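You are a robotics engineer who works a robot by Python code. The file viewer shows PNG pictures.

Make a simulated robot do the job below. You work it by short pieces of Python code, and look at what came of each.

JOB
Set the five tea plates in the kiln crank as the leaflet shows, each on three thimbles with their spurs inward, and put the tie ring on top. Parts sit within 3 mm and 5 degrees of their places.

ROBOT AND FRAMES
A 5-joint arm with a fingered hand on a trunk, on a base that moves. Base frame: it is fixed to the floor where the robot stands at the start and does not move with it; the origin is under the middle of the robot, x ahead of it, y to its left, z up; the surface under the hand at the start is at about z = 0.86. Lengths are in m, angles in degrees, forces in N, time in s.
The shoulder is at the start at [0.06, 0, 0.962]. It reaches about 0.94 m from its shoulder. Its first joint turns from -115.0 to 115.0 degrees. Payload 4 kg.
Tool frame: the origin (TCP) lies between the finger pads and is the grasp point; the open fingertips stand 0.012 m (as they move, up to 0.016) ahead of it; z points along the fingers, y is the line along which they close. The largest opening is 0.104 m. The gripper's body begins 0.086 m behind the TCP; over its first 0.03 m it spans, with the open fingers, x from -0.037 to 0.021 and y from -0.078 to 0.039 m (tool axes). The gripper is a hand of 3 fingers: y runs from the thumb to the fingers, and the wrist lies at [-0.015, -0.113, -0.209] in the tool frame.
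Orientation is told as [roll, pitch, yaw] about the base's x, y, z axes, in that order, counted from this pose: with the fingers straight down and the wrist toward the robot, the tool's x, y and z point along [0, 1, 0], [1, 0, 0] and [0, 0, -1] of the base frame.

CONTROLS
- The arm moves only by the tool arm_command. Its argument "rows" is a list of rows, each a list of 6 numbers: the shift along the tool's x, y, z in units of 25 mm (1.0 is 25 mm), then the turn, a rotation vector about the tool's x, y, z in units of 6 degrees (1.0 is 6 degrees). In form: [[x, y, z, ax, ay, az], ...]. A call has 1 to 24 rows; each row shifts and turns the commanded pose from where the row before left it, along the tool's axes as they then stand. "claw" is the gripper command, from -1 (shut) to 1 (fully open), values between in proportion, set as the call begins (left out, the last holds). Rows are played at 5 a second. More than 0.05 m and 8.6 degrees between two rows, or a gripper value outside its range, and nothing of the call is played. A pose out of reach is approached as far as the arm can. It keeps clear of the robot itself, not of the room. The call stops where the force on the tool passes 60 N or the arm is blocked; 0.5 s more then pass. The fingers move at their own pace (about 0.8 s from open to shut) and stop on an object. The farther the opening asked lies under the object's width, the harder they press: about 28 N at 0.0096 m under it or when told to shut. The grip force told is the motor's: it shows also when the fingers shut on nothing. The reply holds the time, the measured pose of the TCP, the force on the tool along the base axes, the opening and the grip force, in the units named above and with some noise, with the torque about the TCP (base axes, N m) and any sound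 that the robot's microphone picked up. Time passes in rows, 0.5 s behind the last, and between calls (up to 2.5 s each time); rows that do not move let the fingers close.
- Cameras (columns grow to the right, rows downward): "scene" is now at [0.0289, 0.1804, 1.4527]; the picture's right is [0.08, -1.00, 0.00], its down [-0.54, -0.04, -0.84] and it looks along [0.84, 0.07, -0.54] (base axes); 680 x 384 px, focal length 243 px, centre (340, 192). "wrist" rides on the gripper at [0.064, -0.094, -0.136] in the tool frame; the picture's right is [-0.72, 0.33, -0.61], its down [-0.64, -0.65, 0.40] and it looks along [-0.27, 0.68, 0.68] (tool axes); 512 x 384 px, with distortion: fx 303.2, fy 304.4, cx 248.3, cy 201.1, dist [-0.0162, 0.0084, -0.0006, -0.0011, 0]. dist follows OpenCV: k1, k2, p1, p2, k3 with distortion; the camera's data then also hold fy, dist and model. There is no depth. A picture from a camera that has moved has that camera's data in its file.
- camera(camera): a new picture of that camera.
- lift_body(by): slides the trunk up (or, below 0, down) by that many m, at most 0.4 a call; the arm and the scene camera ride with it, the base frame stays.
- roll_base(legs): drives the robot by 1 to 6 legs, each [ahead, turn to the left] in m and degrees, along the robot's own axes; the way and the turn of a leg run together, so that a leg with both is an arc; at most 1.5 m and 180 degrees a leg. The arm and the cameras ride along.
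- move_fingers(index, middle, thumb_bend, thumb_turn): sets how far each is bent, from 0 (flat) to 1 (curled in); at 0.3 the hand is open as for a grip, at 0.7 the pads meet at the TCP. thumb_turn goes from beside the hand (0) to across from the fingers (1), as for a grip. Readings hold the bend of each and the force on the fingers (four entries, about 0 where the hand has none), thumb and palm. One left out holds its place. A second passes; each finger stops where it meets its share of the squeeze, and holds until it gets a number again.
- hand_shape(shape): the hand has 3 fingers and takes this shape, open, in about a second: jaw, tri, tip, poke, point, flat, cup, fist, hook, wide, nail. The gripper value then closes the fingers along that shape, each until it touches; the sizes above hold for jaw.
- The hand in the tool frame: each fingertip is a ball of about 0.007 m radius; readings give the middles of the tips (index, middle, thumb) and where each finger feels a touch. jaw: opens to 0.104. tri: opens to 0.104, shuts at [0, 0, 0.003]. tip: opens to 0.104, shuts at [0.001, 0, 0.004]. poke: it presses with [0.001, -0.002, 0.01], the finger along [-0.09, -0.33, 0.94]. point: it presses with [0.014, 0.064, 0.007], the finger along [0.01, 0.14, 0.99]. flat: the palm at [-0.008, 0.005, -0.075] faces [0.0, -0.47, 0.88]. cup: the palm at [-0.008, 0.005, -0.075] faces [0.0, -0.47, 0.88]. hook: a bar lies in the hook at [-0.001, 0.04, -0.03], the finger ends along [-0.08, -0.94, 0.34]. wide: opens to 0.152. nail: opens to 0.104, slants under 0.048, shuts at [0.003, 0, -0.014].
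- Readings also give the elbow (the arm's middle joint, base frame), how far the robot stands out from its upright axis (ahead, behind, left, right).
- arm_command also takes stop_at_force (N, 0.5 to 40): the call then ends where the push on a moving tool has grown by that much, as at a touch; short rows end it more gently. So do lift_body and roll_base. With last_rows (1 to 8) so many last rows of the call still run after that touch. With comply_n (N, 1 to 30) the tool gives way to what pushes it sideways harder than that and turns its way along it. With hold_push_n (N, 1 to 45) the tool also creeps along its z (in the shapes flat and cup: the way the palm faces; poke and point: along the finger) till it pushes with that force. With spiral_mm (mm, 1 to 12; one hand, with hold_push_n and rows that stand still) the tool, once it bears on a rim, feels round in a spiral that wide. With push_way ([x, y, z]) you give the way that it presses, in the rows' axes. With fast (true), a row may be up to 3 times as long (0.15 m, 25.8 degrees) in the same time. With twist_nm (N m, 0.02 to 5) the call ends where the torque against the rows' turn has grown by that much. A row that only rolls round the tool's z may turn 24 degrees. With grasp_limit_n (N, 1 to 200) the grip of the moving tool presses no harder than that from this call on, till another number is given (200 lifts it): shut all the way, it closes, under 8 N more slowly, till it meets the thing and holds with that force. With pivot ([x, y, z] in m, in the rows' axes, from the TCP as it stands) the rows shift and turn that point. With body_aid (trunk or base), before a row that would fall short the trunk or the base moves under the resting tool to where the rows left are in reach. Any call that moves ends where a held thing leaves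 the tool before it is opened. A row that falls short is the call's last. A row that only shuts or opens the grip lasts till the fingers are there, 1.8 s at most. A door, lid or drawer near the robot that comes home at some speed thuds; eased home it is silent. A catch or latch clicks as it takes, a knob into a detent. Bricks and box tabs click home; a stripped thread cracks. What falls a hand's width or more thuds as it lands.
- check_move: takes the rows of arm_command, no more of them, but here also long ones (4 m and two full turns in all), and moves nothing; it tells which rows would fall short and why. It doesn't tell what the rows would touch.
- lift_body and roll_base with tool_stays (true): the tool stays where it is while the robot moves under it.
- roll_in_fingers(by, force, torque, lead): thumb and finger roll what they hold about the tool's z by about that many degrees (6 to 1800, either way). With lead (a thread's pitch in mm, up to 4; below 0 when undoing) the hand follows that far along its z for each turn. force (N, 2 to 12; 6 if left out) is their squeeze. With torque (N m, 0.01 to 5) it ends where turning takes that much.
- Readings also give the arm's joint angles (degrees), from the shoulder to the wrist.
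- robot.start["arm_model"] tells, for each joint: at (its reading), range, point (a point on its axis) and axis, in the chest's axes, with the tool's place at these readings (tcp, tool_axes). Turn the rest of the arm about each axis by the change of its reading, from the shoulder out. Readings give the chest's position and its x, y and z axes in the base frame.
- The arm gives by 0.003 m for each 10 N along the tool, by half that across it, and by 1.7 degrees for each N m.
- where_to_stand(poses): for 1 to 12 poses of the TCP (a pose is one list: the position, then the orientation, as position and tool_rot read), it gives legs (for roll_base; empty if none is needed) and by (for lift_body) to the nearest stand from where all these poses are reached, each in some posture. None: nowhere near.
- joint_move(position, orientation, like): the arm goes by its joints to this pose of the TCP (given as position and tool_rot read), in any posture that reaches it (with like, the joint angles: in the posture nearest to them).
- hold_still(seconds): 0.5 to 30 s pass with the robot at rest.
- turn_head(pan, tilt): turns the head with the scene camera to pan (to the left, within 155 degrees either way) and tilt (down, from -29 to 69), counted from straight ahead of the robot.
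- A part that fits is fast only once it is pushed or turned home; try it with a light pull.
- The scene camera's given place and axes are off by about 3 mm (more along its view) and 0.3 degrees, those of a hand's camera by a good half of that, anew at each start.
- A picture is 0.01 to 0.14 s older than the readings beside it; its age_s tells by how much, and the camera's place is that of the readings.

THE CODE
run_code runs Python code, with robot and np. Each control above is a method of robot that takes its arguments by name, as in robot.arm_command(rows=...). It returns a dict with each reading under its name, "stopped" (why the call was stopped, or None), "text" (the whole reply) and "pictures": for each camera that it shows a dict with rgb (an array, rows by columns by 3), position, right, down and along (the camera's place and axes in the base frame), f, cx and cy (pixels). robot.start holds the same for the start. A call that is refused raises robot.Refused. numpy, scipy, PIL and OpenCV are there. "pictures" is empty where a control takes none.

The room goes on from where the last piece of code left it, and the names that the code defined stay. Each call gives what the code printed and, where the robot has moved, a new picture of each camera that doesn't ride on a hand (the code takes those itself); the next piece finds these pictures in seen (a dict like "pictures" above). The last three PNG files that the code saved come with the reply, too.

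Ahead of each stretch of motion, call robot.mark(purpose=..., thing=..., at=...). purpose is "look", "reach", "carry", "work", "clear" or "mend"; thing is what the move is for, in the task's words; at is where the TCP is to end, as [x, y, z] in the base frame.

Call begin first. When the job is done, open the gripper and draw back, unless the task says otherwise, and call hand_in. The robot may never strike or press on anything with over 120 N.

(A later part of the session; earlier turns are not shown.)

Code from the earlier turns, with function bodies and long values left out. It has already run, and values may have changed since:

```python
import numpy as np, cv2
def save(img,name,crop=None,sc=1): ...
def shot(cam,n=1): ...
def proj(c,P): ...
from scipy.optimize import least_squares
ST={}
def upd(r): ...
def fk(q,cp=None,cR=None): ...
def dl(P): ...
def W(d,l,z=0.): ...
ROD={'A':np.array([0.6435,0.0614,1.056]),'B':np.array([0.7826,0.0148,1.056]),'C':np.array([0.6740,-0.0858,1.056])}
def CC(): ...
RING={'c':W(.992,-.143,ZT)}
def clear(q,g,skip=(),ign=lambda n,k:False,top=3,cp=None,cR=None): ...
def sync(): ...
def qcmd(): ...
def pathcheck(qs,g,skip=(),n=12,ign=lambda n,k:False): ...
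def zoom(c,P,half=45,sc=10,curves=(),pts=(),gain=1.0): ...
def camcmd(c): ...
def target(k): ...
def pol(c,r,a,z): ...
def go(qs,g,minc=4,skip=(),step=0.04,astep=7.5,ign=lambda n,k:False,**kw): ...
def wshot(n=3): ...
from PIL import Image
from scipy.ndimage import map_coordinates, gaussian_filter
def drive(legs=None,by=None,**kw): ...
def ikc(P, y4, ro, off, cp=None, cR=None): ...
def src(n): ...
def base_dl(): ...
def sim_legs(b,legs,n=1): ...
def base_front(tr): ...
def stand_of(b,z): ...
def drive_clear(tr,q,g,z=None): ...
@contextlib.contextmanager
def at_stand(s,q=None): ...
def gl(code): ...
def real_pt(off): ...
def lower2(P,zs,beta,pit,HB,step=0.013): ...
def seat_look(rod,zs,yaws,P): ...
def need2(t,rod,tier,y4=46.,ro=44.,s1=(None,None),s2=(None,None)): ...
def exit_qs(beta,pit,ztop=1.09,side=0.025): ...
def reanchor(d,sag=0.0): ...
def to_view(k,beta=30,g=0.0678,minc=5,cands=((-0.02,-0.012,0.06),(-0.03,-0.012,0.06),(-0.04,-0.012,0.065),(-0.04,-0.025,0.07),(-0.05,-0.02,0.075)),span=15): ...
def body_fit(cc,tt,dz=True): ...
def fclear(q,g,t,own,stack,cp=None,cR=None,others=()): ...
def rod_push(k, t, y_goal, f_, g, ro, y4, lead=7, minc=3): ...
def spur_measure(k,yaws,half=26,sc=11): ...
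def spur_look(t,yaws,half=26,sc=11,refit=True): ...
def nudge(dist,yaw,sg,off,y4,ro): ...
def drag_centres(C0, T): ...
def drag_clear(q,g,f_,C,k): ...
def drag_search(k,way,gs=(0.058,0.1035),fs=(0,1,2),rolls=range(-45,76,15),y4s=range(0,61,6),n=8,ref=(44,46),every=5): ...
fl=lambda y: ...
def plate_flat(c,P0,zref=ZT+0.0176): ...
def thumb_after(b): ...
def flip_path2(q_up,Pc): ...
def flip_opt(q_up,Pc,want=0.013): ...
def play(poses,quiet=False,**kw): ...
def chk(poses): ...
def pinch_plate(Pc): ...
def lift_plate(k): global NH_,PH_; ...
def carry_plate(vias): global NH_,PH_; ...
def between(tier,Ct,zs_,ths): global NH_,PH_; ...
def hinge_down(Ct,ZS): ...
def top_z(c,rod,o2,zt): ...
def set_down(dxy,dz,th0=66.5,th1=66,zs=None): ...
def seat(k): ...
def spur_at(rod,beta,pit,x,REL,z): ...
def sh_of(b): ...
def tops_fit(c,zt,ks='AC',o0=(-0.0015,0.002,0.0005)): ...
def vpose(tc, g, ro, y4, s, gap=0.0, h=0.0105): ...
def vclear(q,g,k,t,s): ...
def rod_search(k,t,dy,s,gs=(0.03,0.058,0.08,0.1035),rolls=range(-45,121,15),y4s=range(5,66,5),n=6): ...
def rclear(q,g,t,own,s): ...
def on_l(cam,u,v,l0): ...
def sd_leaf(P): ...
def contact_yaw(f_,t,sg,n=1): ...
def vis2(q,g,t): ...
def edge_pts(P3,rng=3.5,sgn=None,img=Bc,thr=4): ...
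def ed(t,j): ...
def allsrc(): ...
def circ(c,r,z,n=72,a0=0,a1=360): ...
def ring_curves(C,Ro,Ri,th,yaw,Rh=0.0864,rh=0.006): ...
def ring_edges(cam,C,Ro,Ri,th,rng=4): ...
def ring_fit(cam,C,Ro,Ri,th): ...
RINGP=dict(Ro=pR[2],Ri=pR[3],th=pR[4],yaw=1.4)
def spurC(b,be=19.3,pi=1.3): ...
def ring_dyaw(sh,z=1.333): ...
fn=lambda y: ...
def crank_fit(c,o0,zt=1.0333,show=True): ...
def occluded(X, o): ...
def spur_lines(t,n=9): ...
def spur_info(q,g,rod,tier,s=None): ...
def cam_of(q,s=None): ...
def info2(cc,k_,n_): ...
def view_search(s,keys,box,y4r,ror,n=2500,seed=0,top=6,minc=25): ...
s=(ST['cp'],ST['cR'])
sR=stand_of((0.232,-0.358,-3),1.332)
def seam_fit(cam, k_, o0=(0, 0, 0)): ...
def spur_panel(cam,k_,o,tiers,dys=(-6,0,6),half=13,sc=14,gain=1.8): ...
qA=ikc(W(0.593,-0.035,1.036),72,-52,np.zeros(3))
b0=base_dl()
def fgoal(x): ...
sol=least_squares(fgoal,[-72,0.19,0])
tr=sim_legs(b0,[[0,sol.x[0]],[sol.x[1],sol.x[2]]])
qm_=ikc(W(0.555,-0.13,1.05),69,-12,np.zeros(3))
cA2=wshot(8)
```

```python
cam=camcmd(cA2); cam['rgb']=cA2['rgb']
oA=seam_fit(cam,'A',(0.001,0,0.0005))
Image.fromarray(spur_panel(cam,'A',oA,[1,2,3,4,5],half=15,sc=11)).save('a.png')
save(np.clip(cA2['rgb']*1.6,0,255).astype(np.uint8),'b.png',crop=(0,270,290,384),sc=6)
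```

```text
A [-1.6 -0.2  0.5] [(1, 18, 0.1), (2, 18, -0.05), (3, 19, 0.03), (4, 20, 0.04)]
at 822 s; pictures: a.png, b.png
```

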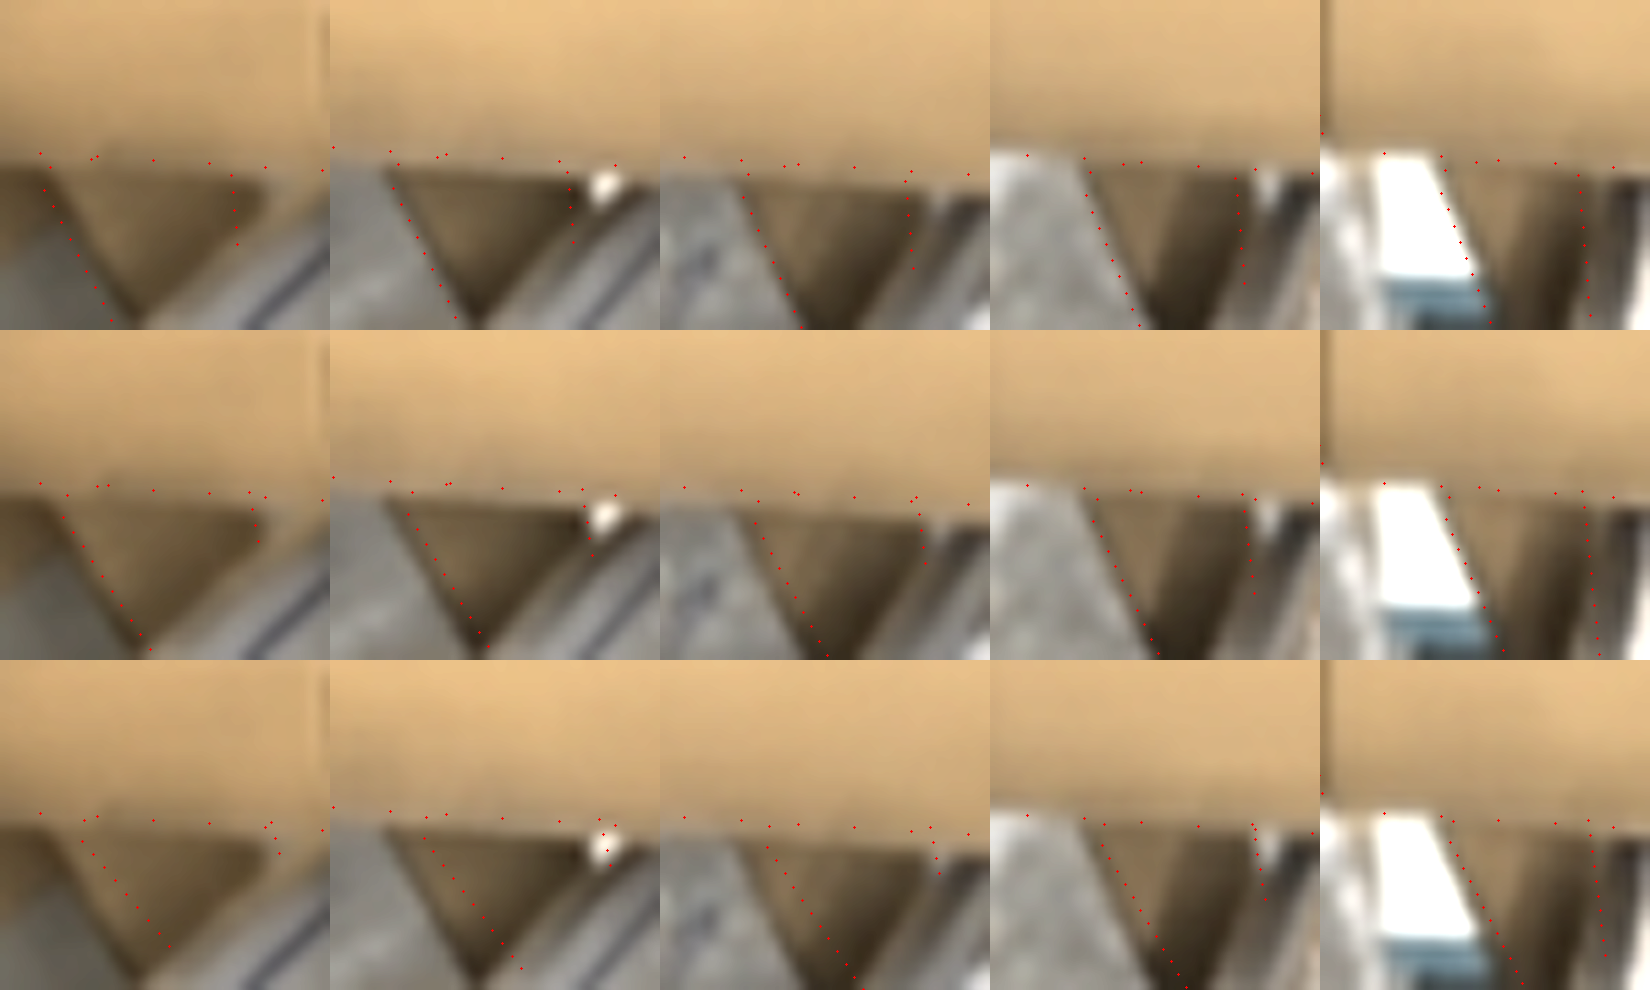

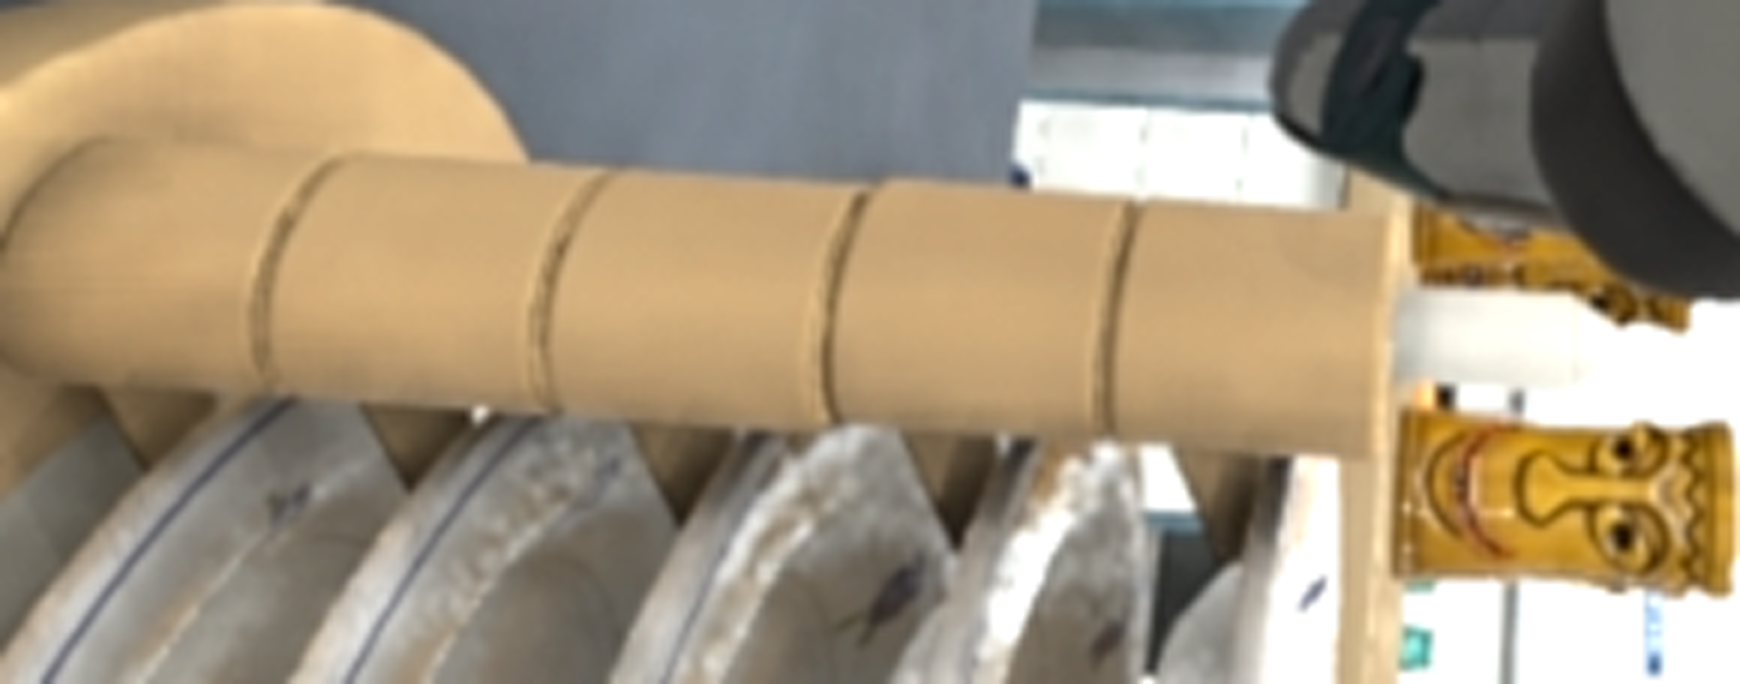

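```python
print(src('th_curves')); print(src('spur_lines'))
def edge_at(cam,p0,n_,rng=4,chan=None,sig=2,sign=0):
    L_=cam['rgb'].astype(float); I=(L_[...,0]-L_[...,2]) if chan is None else chan
    s_=np.arange(-rng-1.5,rng+1.5,0.125); X=p0+s_[:,None]*n_
    if X.min()<1 or X[:,0].max()>510 or X[:,1].max()>382: return None
    v=gaussian_filter(map_coordinates(I,X.T[::-1],order=1),sig*2); g=np.gradient(v)*8; g=np.abs(g) if sign==0 else g*sign
    i=np.argmax(g[10:-10])+10; return X[i],g[i]
def col_fit(cam,k_,o0,Rr=0.0128,zr=(0.893,1.03)):
    L_=cam['rgb'].astype(float); Lum=L_.mean(2); Rm=L_[...,0]-L_[...,2]; cpos=np.array(cam['position']); o=np.array(o0,float); v_=(cpos-ROD[k_]); az=np.degrees(np.arctan2(v_[1],v_[0])); al=np.degrees(np.arccos(Rr/np.hypot(*v_[:2])))
    for rng in (4,2):
        obs=[]
        for n_ in range(1,5):
            for a_ in np.arange(az-70,az+71,7):
                P_=pol(ROD[k_],0.0127,a_,0.8833+0.03*n_); p0=proj(cam,P_+o)[0]; t_=proj(cam,pol(ROD[k_],0.0127,a_+2,P_[2])+o)[0]-p0; nn=np.array([t_[1],-t_[0]])/np.linalg.norm(t_)
                s_=np.arange(-rng-1.5,rng+1.5,0.125); X=p0+s_[:,None]*nn
                if X.min()<1 or X[:,0].max()>510 or X[:,1].max()>382: continue
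                v=gaussian_filter(map_coordinates(Lum,X.T[::-1],order=1),3); d2=np.gradient(np.gradient(v))*64; i=np.argmax(d2[8:-8])+8
                if d2[i]>5 and map_coordinates(Rm,X.T[::-1],order=1).min()>20: obs.append((n_,P_,nn,X[i]))
        for sg in (1,-1):
            for z_ in np.arange(zr[0],zr[1],0.002):
                P_=pol(ROD[k_],Rr,az+sg*al,z_); p0=proj(cam,P_+o)[0]; t_=proj(cam,P_+o+[0,0,0.001])[0]-p0; nn=np.array([t_[1],-t_[0]])/np.linalg.norm(t_)
                if nn@(p0-proj(cam,np.r_[ROD[k_][:2],z_]+o)[0])<0: nn=-nn
                e_=edge_at(cam,p0,nn,rng,Rm,sign=-1)
                if e_ is not None and e_[1]>8: obs.append((10+sg,P_,nn,e_[0]))
        fn=lambda o:np.r_[[(proj(cam,P_+o)[0]-X_)@nn for n_,P_,nn,X_ in obs],(o-o0)[:2]*200]
        sol=least_squares(fn,o,loss='cauchy',f_scale=0.3,x_scale=1e-3); o=sol.x
    res=sol.fun[:-2]; print(k_,(o*1e3).round(1),[(n_,sum(1 for x_ in obs if x_[0]==n_),round(float(np.median([r_ for r_,x_ in zip(res,obs) if x_[0]==n_] or [0])),2)) for n_ in (1,2,3,4,9,11)]); return o
for Rr_ in (0.0128,0.013,0.0131): oA=col_fit(cam,'A',np.array([0.001,0,0.0005]),Rr_)
oA=col_fit(cam,'A',np.array([0.001,0,0.0005]),0.013)
Image.fromarray(spur_panel(cam,'A',oA,[1,2,3,4,5],dys=(-5,0,5),half=15,sc=11)).save('a.png')
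```

```text
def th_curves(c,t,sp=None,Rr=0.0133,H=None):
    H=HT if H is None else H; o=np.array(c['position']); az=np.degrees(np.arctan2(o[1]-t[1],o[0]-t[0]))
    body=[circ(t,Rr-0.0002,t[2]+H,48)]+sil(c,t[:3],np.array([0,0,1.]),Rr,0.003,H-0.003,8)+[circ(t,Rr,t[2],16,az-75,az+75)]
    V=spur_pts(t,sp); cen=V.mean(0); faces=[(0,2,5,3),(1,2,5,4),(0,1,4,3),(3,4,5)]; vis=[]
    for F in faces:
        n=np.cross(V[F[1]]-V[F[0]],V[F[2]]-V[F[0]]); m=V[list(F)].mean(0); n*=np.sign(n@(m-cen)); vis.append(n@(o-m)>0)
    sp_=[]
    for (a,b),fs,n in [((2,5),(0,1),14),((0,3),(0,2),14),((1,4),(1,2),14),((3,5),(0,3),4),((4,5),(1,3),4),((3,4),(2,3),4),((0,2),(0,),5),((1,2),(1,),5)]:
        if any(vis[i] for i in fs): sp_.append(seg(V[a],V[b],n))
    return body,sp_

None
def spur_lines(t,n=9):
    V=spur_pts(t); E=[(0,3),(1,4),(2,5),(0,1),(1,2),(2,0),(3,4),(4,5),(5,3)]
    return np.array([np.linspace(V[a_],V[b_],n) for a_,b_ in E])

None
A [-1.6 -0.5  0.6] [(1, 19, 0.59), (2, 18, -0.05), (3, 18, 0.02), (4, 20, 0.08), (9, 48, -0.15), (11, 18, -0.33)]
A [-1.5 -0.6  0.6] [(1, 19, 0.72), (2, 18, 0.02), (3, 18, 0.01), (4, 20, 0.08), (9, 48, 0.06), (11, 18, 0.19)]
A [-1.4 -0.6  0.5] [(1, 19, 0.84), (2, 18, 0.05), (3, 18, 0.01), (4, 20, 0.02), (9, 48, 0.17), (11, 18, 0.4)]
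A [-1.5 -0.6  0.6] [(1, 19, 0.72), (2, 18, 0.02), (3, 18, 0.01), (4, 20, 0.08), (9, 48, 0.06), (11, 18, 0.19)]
at 822 s; pictures: a.png
```

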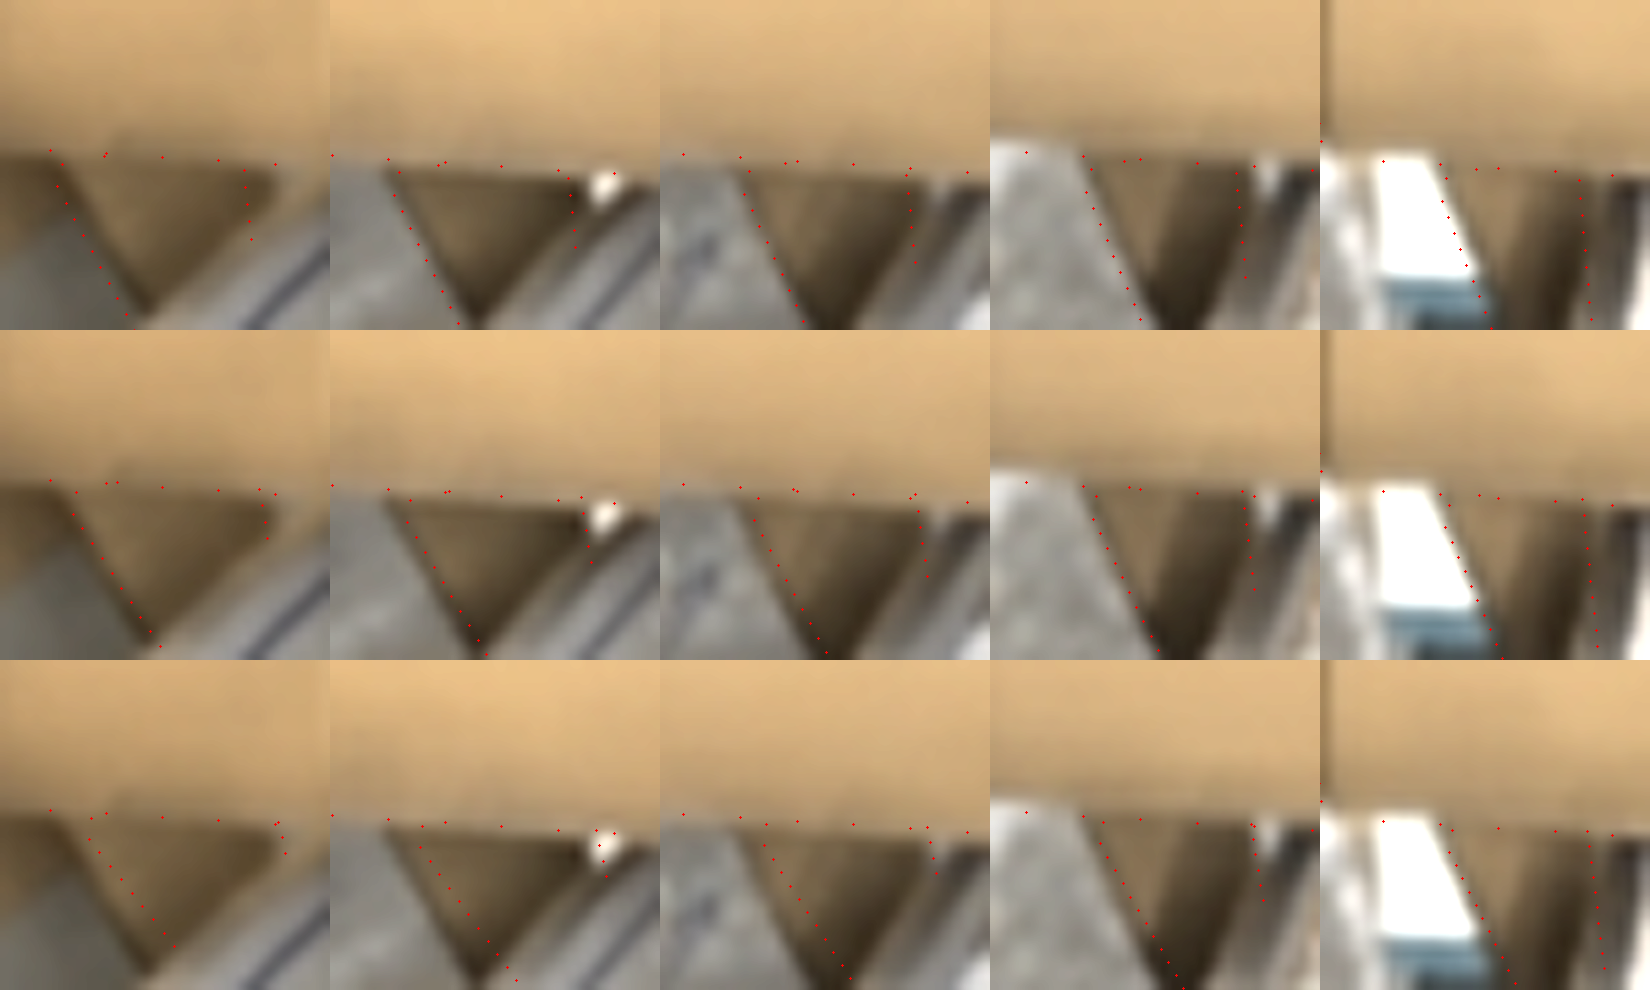

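```python
sh0=sh_of(base_dl())
def at_r(hd,r_,z_): return W(sh0[0]+r_*np.cos(np.radians(hd)),sh0[1]+r_*np.sin(np.radians(hd)),z_)
q_1=ikc(at_r(30,0.53,1.085),64,-46,np.zeros(3)); q_2=ikc(at_r(45,0.47,1.15),48,-36,np.zeros(3)); q_3=ikc(at_r(62,0.46,1.17),38,-29,np.zeros(3))
print(q_1.round(0),q_2.round(0),q_3.round(0)); print(pathcheck([qcmd(),q_1,q_2,q_3],0.009))
for legs in ([[0,-79],[0.1894,8.7]],[[0,-74.5],[0.189,0]]):
    tr=sim_legs(base_dl(),legs); print(tr[-1],sh_of(tr[-1]),base_front(tr),drive_clear(tr,q_3,0.009),ring_dyaw(sh_of(tr[-1])))
sR=stand_of(tr[-1],1.333)
with at_stand(sR,q_3):
    print(dl(fk(q_3)[0])); qB=ikc(W(0.845,-0.212,0.952),20,-29,np.zeros(3)); print(qB.round(0),clear(qB,0.009),clear(qB,0.06),clear(qB,0.1))
```

```text
[ 37.  41. 132. -57. -46.] [ 23.  18. 138. -24. -36.] [  6.  14. 133.  -5. -29.]
[(33.3, 'th5', 'm0'), (40.3, 'rodA', 'm0'), (43.0, 'th7', 't0'), (49.6, 'sp5', 't0')]
[ 0.23005766 -0.35792789 -2.        ] [ 0.29002111 -0.36002186] 0.5270576620433056 (127.5, 'rodC', 'i0') (np.float64(10.62), [-16.0, 91.0, 41.0, 11.0, 0.0], [-27.0, 34.0, 133.0, -24.0, 0.0])
[ 0.22989453 -0.35741188 -6.2       ] [ 0.28954359 -0.36389184] 0.5268945321907677 (129.3, 'rodC', 'm0') (np.float64(10.75), [-17.0, 91.0, 40.0, 12.0, 0.0], [-27.0, 34.0, 133.0, -24.0, 0.0])
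[ 0.735 -0.465  1.169]
[-22.  60.  88.  12. -29.] [(44.6, 'rodB', 'cam'), (46.0, 'sp14', 't2'), (52.5, 'th14', 'palm')] [(44.6, 'rodB', 'cam'), (46.1, 'sp14', 't2'), (52.5, 'th14', 'palm')] [(44.6, 'rodB', 'cam'), (46.0, 'sp14', 't2'), (51.3, 'ring', 'i0')]
at 822 s; pictures: none, as the robot has not moved
```

```python
robot.mark(purpose="reach",thing="tie ring",at=[1.004,0.069,0.872])
go([q_1,q_2,q_3],0.009,minc=25)
r=drive([[0,-74.5],[0.186,0]]); sync(); ST['cmd']=fk(qcmd())
r=upd(robot.turn_head(pan=22,tilt=40))
print(base_dl(),sh_of(base_dl()),ring_dyaw(sh_of(base_dl()),ST['cp'][2]),ST['cp'])
```

```text
clear [(33.3, 'th5', 'm0'), (40.3, 'rodA', 'm0'), (43.0, 'th7', 't0'), (49.6, 'sp5', 't0')]
t 824.7 p [0.2483, 0.1786, 1.1684] rot [-17.1, 2.7, 96.7] F [-0.1, -0.4, 0.2] gap 0.0091 grip 0.1 stop None
base [0.292, -0.2954, 5.9] shoulder [ 0.284 -0.359  1.332] dev [-1.4  1.5  1.2] None
[ 0.225 -0.349 -6.   ] [ 0.28467131 -0.35527171] (np.float64(10.24), [-16.0, 92.0, 38.0, 12.0, 0.0], [-26.0, 34.0, 133.0, -24.0, 0.0]) [ 0.2929 -0.2991  1.3335]
at 833 s; pictures: scene
```

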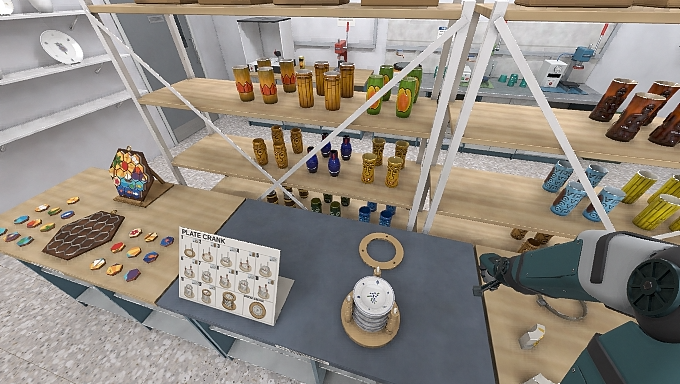

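```python
cS=shot('scene',10)
Image.fromarray(zoom(cS,RING['c'][None],34,14,curves=ring_curves(RING['c'],RINGP['Ro'],RINGP['Ri'],RINGP['th'],RINGP['yaw'],0.0866,0.0057))).save('a.png')
Image.fromarray(zoom(cS,np.r_[CC()[:2],0.98][None],44,12,curves=[circ(ROD[k][:2],0.0128,1.0333,24) for k in 'ABC']+[ROD[k][None] for k in 'ABC'])).save('b.png')
qB=ikc(W(0.845,-0.212,0.952),20,-29,np.zeros(3)); print(qcmd().round(0),qB.round(0),dl(ST['p']))
qmB=ikc(W(0.83,-0.30,1.05),27,-29,np.zeros(3)); print(qmB.round(0),pathcheck([qcmd(),qmB,qB],0.009))
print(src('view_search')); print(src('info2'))
```

```text
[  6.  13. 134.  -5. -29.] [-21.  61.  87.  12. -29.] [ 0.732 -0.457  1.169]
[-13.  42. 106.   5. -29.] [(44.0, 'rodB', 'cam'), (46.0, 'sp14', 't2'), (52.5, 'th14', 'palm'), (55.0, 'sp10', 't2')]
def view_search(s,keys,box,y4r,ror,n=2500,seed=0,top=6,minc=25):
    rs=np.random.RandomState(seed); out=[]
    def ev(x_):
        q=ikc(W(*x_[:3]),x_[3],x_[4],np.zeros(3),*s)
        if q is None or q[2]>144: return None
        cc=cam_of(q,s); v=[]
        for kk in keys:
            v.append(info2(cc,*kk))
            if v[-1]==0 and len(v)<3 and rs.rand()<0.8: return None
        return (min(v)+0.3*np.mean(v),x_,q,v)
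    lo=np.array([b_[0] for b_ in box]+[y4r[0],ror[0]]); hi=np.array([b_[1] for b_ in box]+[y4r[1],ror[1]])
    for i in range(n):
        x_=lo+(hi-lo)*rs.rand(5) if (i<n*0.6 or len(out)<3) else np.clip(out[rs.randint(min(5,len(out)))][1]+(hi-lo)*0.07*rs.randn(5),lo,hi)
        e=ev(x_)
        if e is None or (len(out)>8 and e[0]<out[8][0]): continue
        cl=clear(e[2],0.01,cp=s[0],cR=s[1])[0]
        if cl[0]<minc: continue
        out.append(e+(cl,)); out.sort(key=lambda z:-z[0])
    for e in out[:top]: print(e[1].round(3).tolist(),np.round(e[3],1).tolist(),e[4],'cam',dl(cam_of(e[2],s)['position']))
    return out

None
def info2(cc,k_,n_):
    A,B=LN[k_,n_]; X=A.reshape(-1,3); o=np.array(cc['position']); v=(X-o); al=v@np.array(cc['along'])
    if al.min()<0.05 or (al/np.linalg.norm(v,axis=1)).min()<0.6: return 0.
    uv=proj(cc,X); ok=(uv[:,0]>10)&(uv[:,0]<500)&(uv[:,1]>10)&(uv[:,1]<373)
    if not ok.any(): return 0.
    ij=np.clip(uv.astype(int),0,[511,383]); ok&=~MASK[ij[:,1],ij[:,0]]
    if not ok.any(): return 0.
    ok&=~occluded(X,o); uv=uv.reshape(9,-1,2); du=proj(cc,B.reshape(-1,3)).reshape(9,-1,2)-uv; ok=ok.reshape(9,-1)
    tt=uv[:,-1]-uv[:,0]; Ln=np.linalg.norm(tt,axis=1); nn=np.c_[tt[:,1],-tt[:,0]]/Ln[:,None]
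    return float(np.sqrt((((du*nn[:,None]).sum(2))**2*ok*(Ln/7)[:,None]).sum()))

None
at 833 s; pictures: a.png, b.png
```

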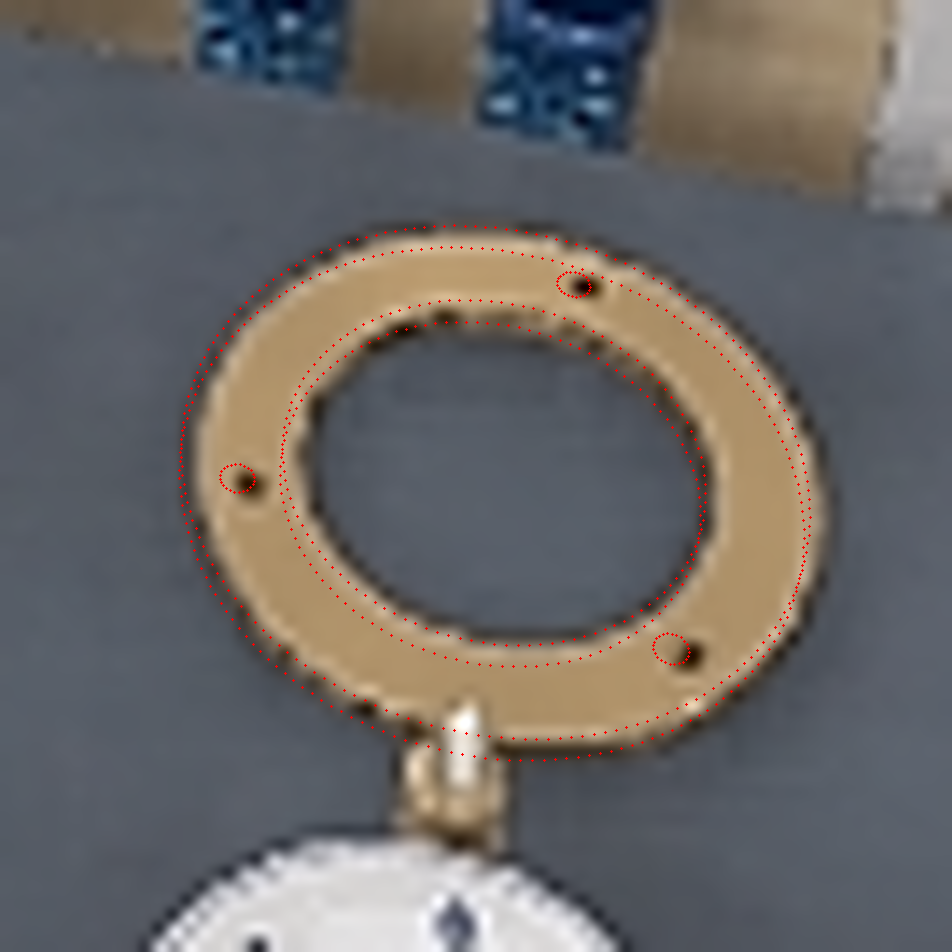

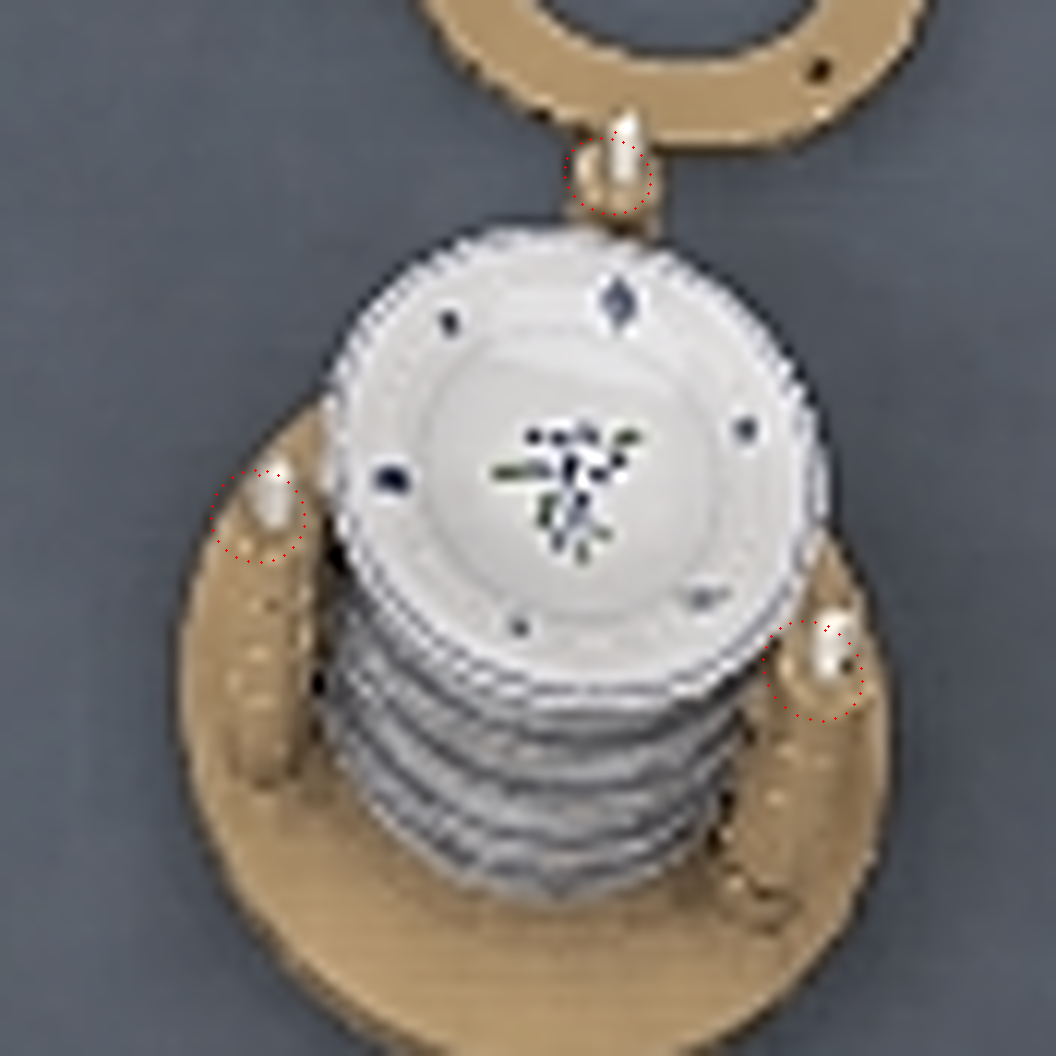

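```python
robot.mark(purpose="look",thing="thimble spurs at the far rod, on the way to the tie ring",at=W(0.845,-0.212,0.952).round(3).tolist())
go([qmB,qB],0.009,minc=30)
cB2=wshot(8); print(cB2['dev'])
save(cB2['rgb'],'a.png',sc=2)
```

```text
clear [(44.0, 'rodB', 'cam'), (46.0, 'sp14', 't2'), (52.5, 'th14', 'palm'), (55.0, 'sp10', 't2')]
t 835.1 p [0.8741, -0.034, 0.9524] rot [-10.1, 19.0, 50.8] F [0.4, 0.2, -0.6] gap 0.0091 grip 0.1 stop None
[ 3.18626854  0.58822572 -1.39280424]
at 835 s; pictures: scene, a.png
```

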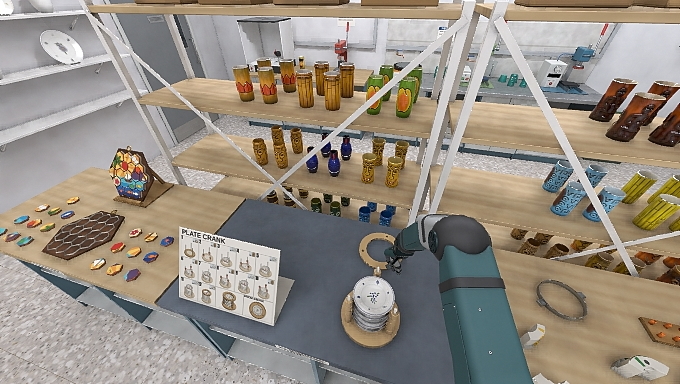

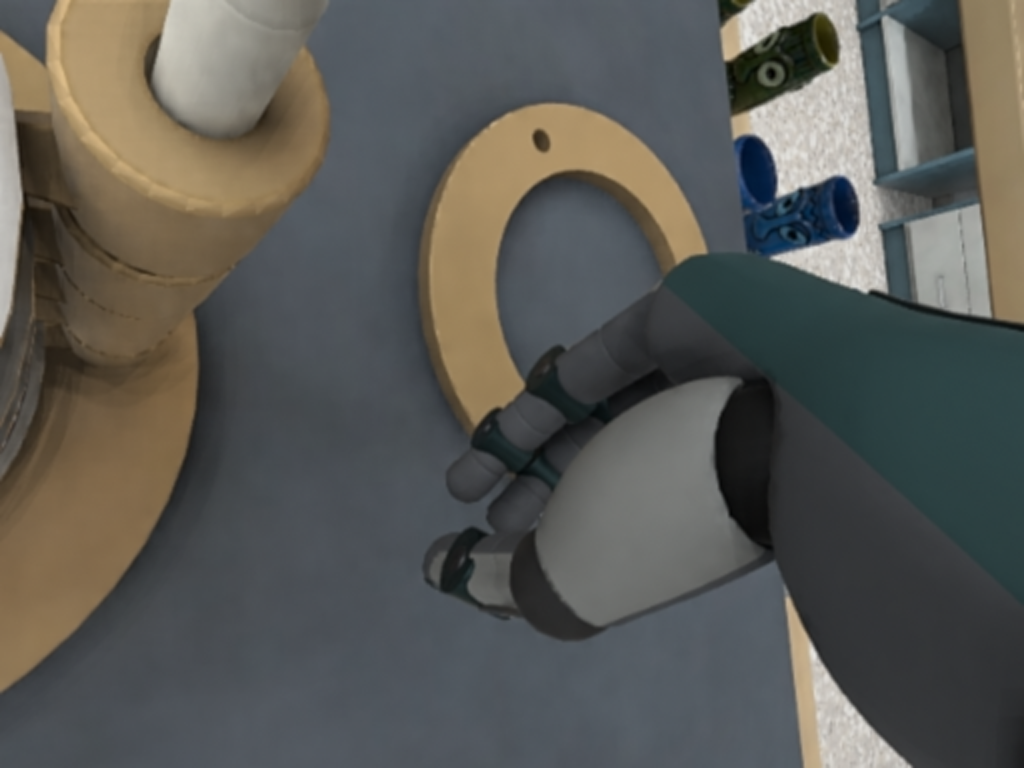

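```python
cam=camcmd(cB2); cam['rgb']=cB2['rgb']
oB=seam_fit(cam,'B',(-0.003,0,0.001))
oB=col_fit(cam,'B',oB,0.013)
def colplot(cam,k_,o,dy_,crop,sc,gain=2.0):
    x0,y0,x1,y1=crop; im=cv2.resize(np.clip(cam['rgb']*gain,0,255).astype(np.uint8)[y0:y1,x0:x1],None,fx=sc,fy=sc,interpolation=cv2.INTER_CUBIC)
    if dy_ is None: return im
    for n_ in range(1,6):
        t_=np.r_[np.r_[ROD[k_][:2],0.8833+0.03*(n_-1)]+o,target(k_)+dy_]; X=np.concatenate(spur_lines(t_,14)); X=X[~occluded(X-o,np.array(cam['position'])-o)]
        X=np.r_[X,circ(t_,0.0128,t_[2]+0.03,60)] if n_==5 else X
        if len(X):
            for u,v in proj(cam,X): cv2.circle(im,(int((u-x0+.5)*sc),int((v-y0+.5)*sc)),1,[(255,0,0),(0,255,0),(0,128,255),(255,0,255),(0,255,255)][n_-1],-1)
    return im
Image.fromarray(np.hstack([colplot(cam,'B',oB,d_,(0,30,55,200),8) for d_ in (None,-5,0,5)])).save('a.png')
Image.fromarray(colplot(cam,'B',oB,0,(0,0,180,200),6,1.3)).save('b.png')
```

```text
B [-2.9 -0.   2.7] [(1, 14, -0.15), (2, 2, 1.28), (3, 7, 2.21), (4, 15, 0.01)]
B [-3.4 -0.1  3.6] [(1, 14, -0.05), (2, 2, 0.7), (3, 7, 2.09), (4, 13, -0.09), (9, 2, -0.25), (11, 35, 0.06)]
at 835 s; pictures: a.png, b.png
```

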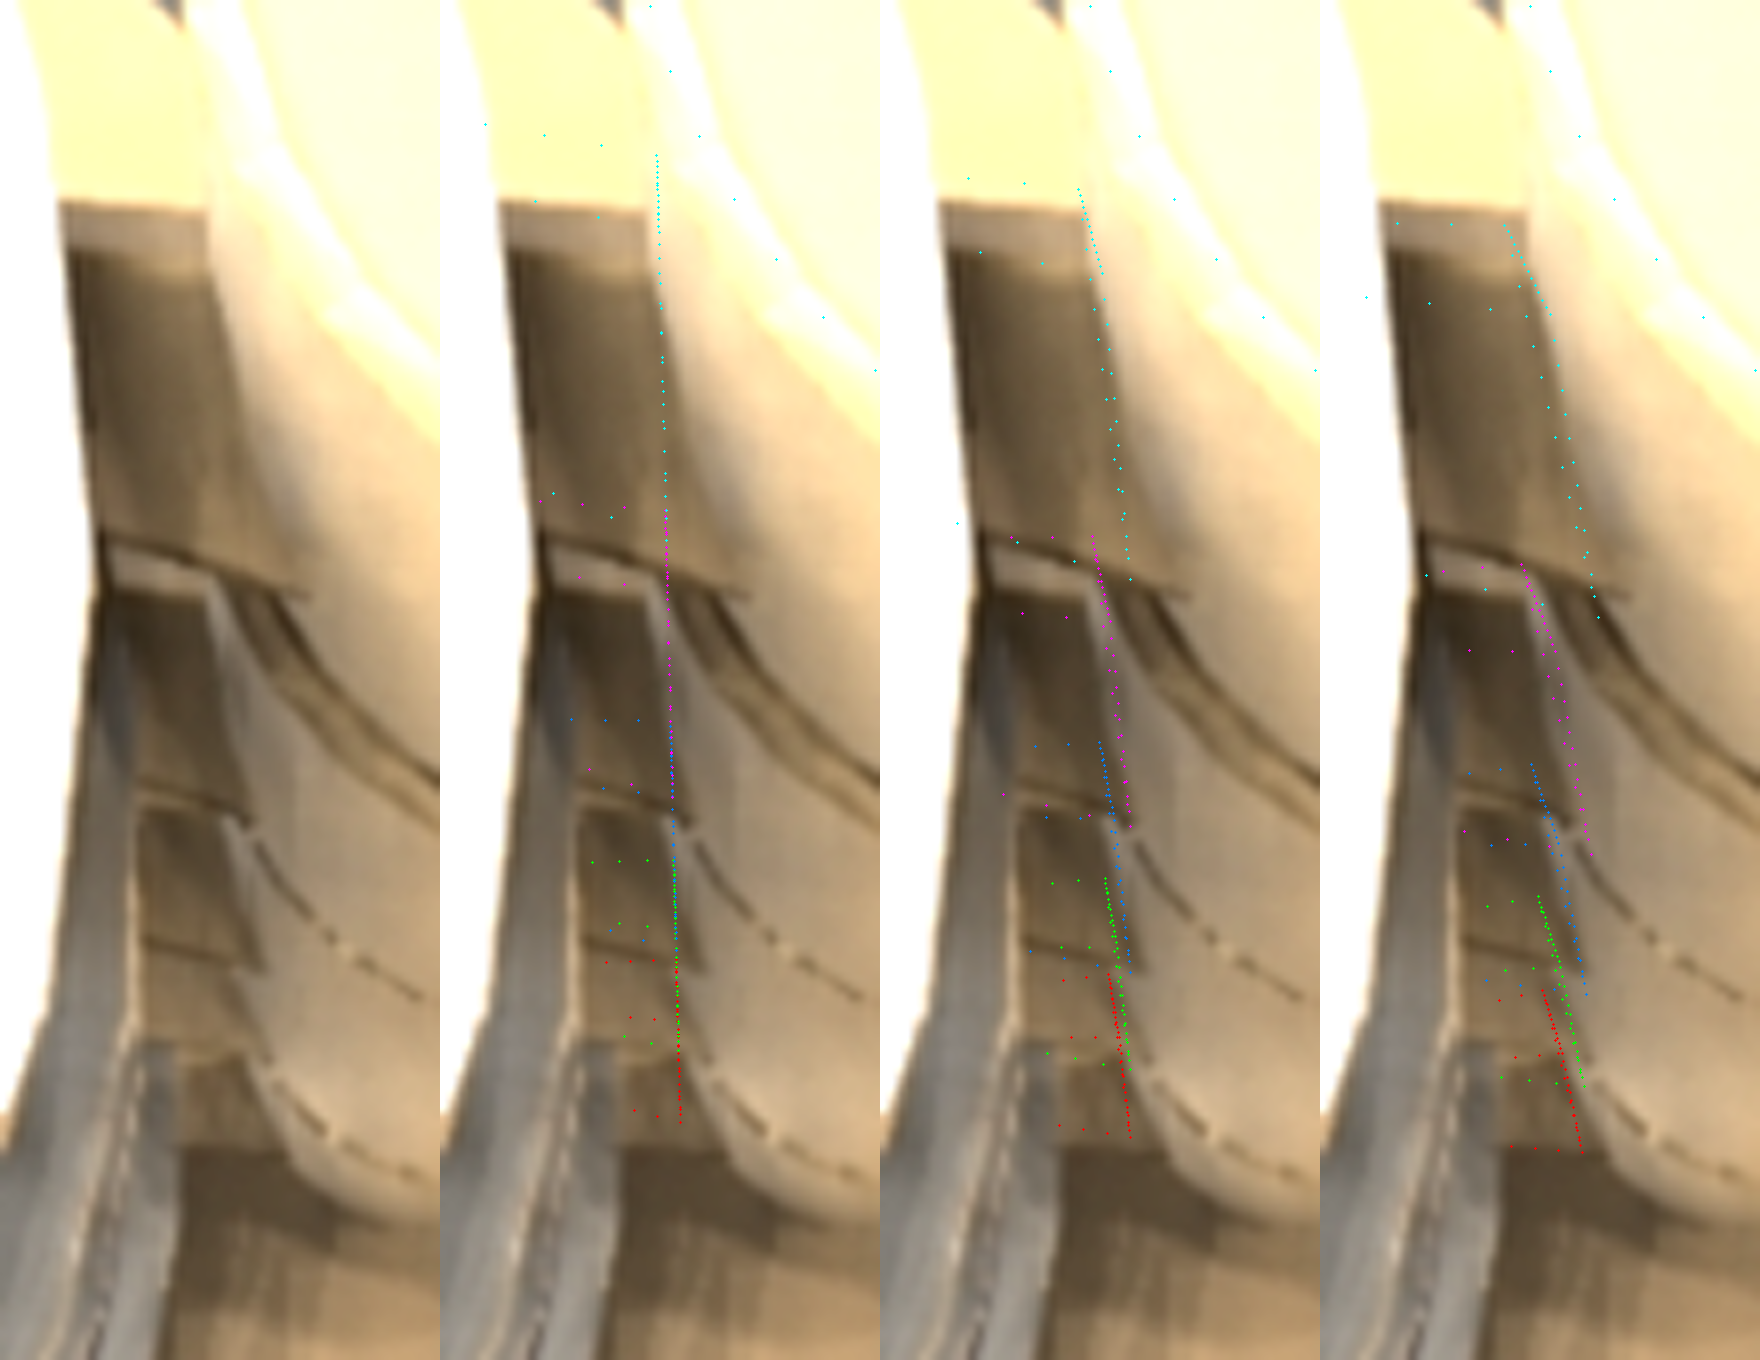

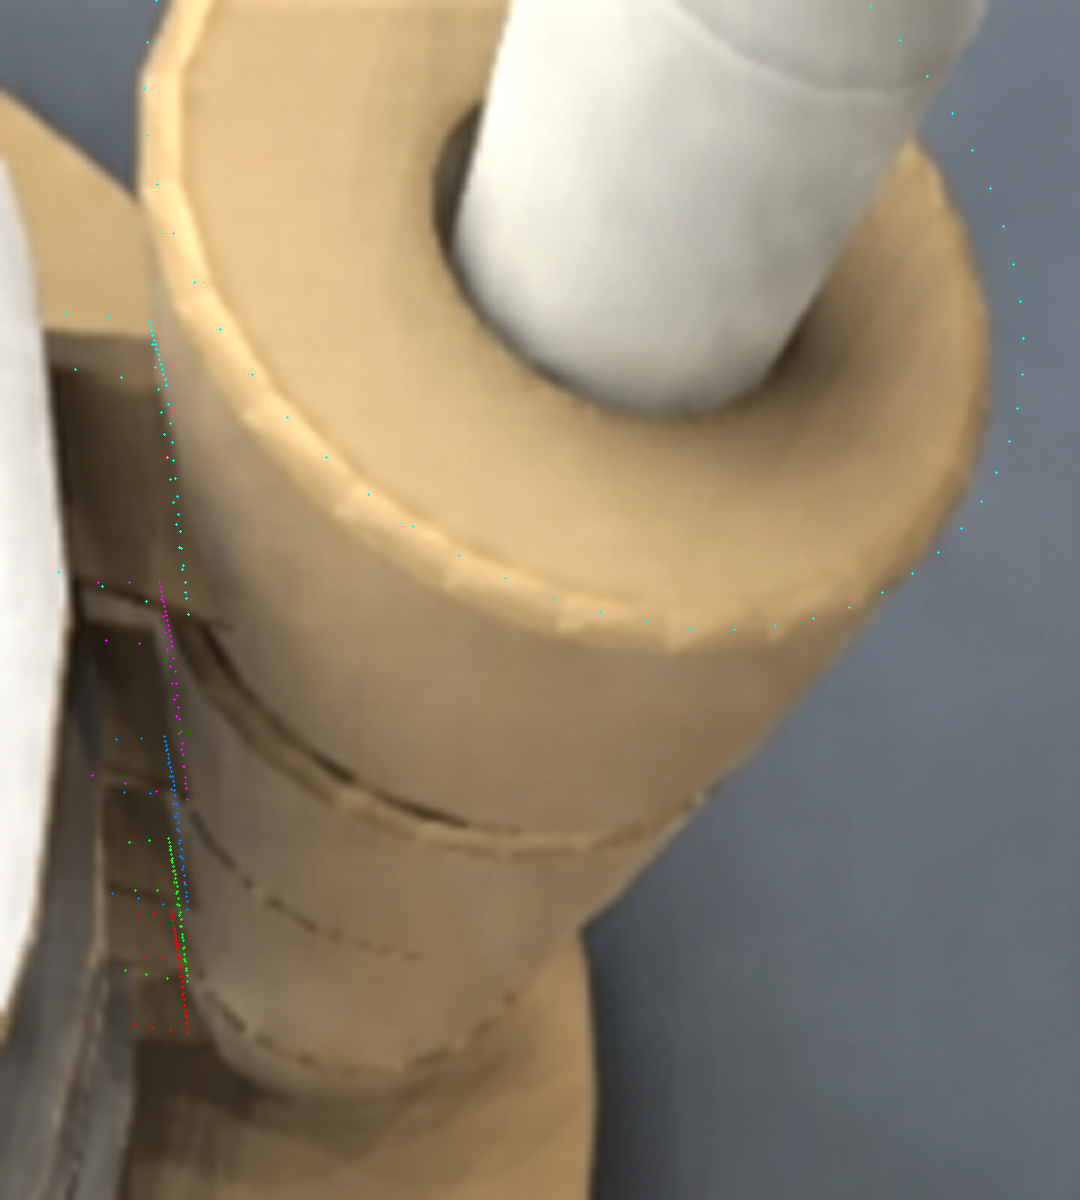

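```python
L_=cam['rgb'].astype(float); Rm=L_[...,0]-L_[...,2]; cpos=np.array(cam['position']); v_=cpos-ROD['B']; az=np.degrees(np.arctan2(v_[1],v_[0])); print(az,v_)
o=np.array([-0.003,0,0.0012])
for rng in (6,3):
    obs=[]
    for a_ in np.arange(0,360,3):
        P_=pol(ROD['B'],0.0129,a_,1.0333-0.0007); d_=np.array([np.cos(np.radians(a_)),np.sin(np.radians(a_)),0])
        if d_@(P_-cpos)<0.001: continue
        p0=proj(cam,P_+o)[0]; t_=proj(cam,pol(ROD['B'],0.0129,a_+1,P_[2])+o)[0]-p0; nn=np.array([t_[1],-t_[0]])/np.linalg.norm(t_)
        if nn@(proj(cam,P_+o+0.001*d_)[0]-p0)<0: nn=-nn
        e_=edge_at(cam,p0,nn,rng,Rm,sign=-1)
        if e_ is not None and e_[1]>10: obs.append((P_,nn,e_[0]))
    sol=least_squares(lambda o:np.array([(proj(cam,P_+o)[0]-X_)@nn for P_,nn,X_ in obs]+[(o[2]-0.0014)*500]),o,loss='cauchy',f_scale=0.4,x_scale=1e-3); o=sol.x; print(len(obs),(o*1e3).round(2),np.median(np.abs(sol.fun)))
oB5=o.copy()
def colplot2(cam,k_,o,dy_,crop,sc,gain=2.0):
    x0,y0,x1,y1=crop; im=cv2.resize(np.clip(cam['rgb']*gain,0,255).astype(np.uint8)[y0:y1,x0:x1],None,fx=sc,fy=sc,interpolation=cv2.INTER_CUBIC)
    cpos=np.array(cam['position']); v_=cpos-ROD[k_]; az=np.degrees(np.arctan2(v_[1],v_[0]))
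    for n_ in range(1,6):
        t_=np.r_[np.r_[ROD[k_][:2],0.8833+0.03*(n_-1)]+o,target(k_)+dy_]; X=np.concatenate(spur_lines(t_,24)[:3]); X=X[~occluded(X-o,cpos-o)]
        X=np.r_[X,circ(t_,0.0129,t_[2]+(0.0 if n_<6 else 0.03),30,az-75,az+75)]
        if n_==5: X=np.r_[X,circ(t_,0.0129,t_[2]+0.0293,80)]
        for u,v in proj(cam,X): cv2.circle(im,(int((u-x0+.5)*sc),int((v-y0+.5)*sc)),2,[(255,0,0),(0,255,0),(0,128,255),(255,0,255),(0,255,255)][n_-1],-1)
    return im
Image.fromarray(colplot2(cam,'B',oB5,0,(0,0,180,200),7,1.6)).save('b.png')
```

```text
-107.98989778625126 [-0.01168627 -0.03598823  0.0422928 ]
32 [-3.55  0.5   0.98] 0.15923588585338638
31 [-3.54  0.53  0.97] 0.158776408259511
at 835 s; pictures: b.png
```

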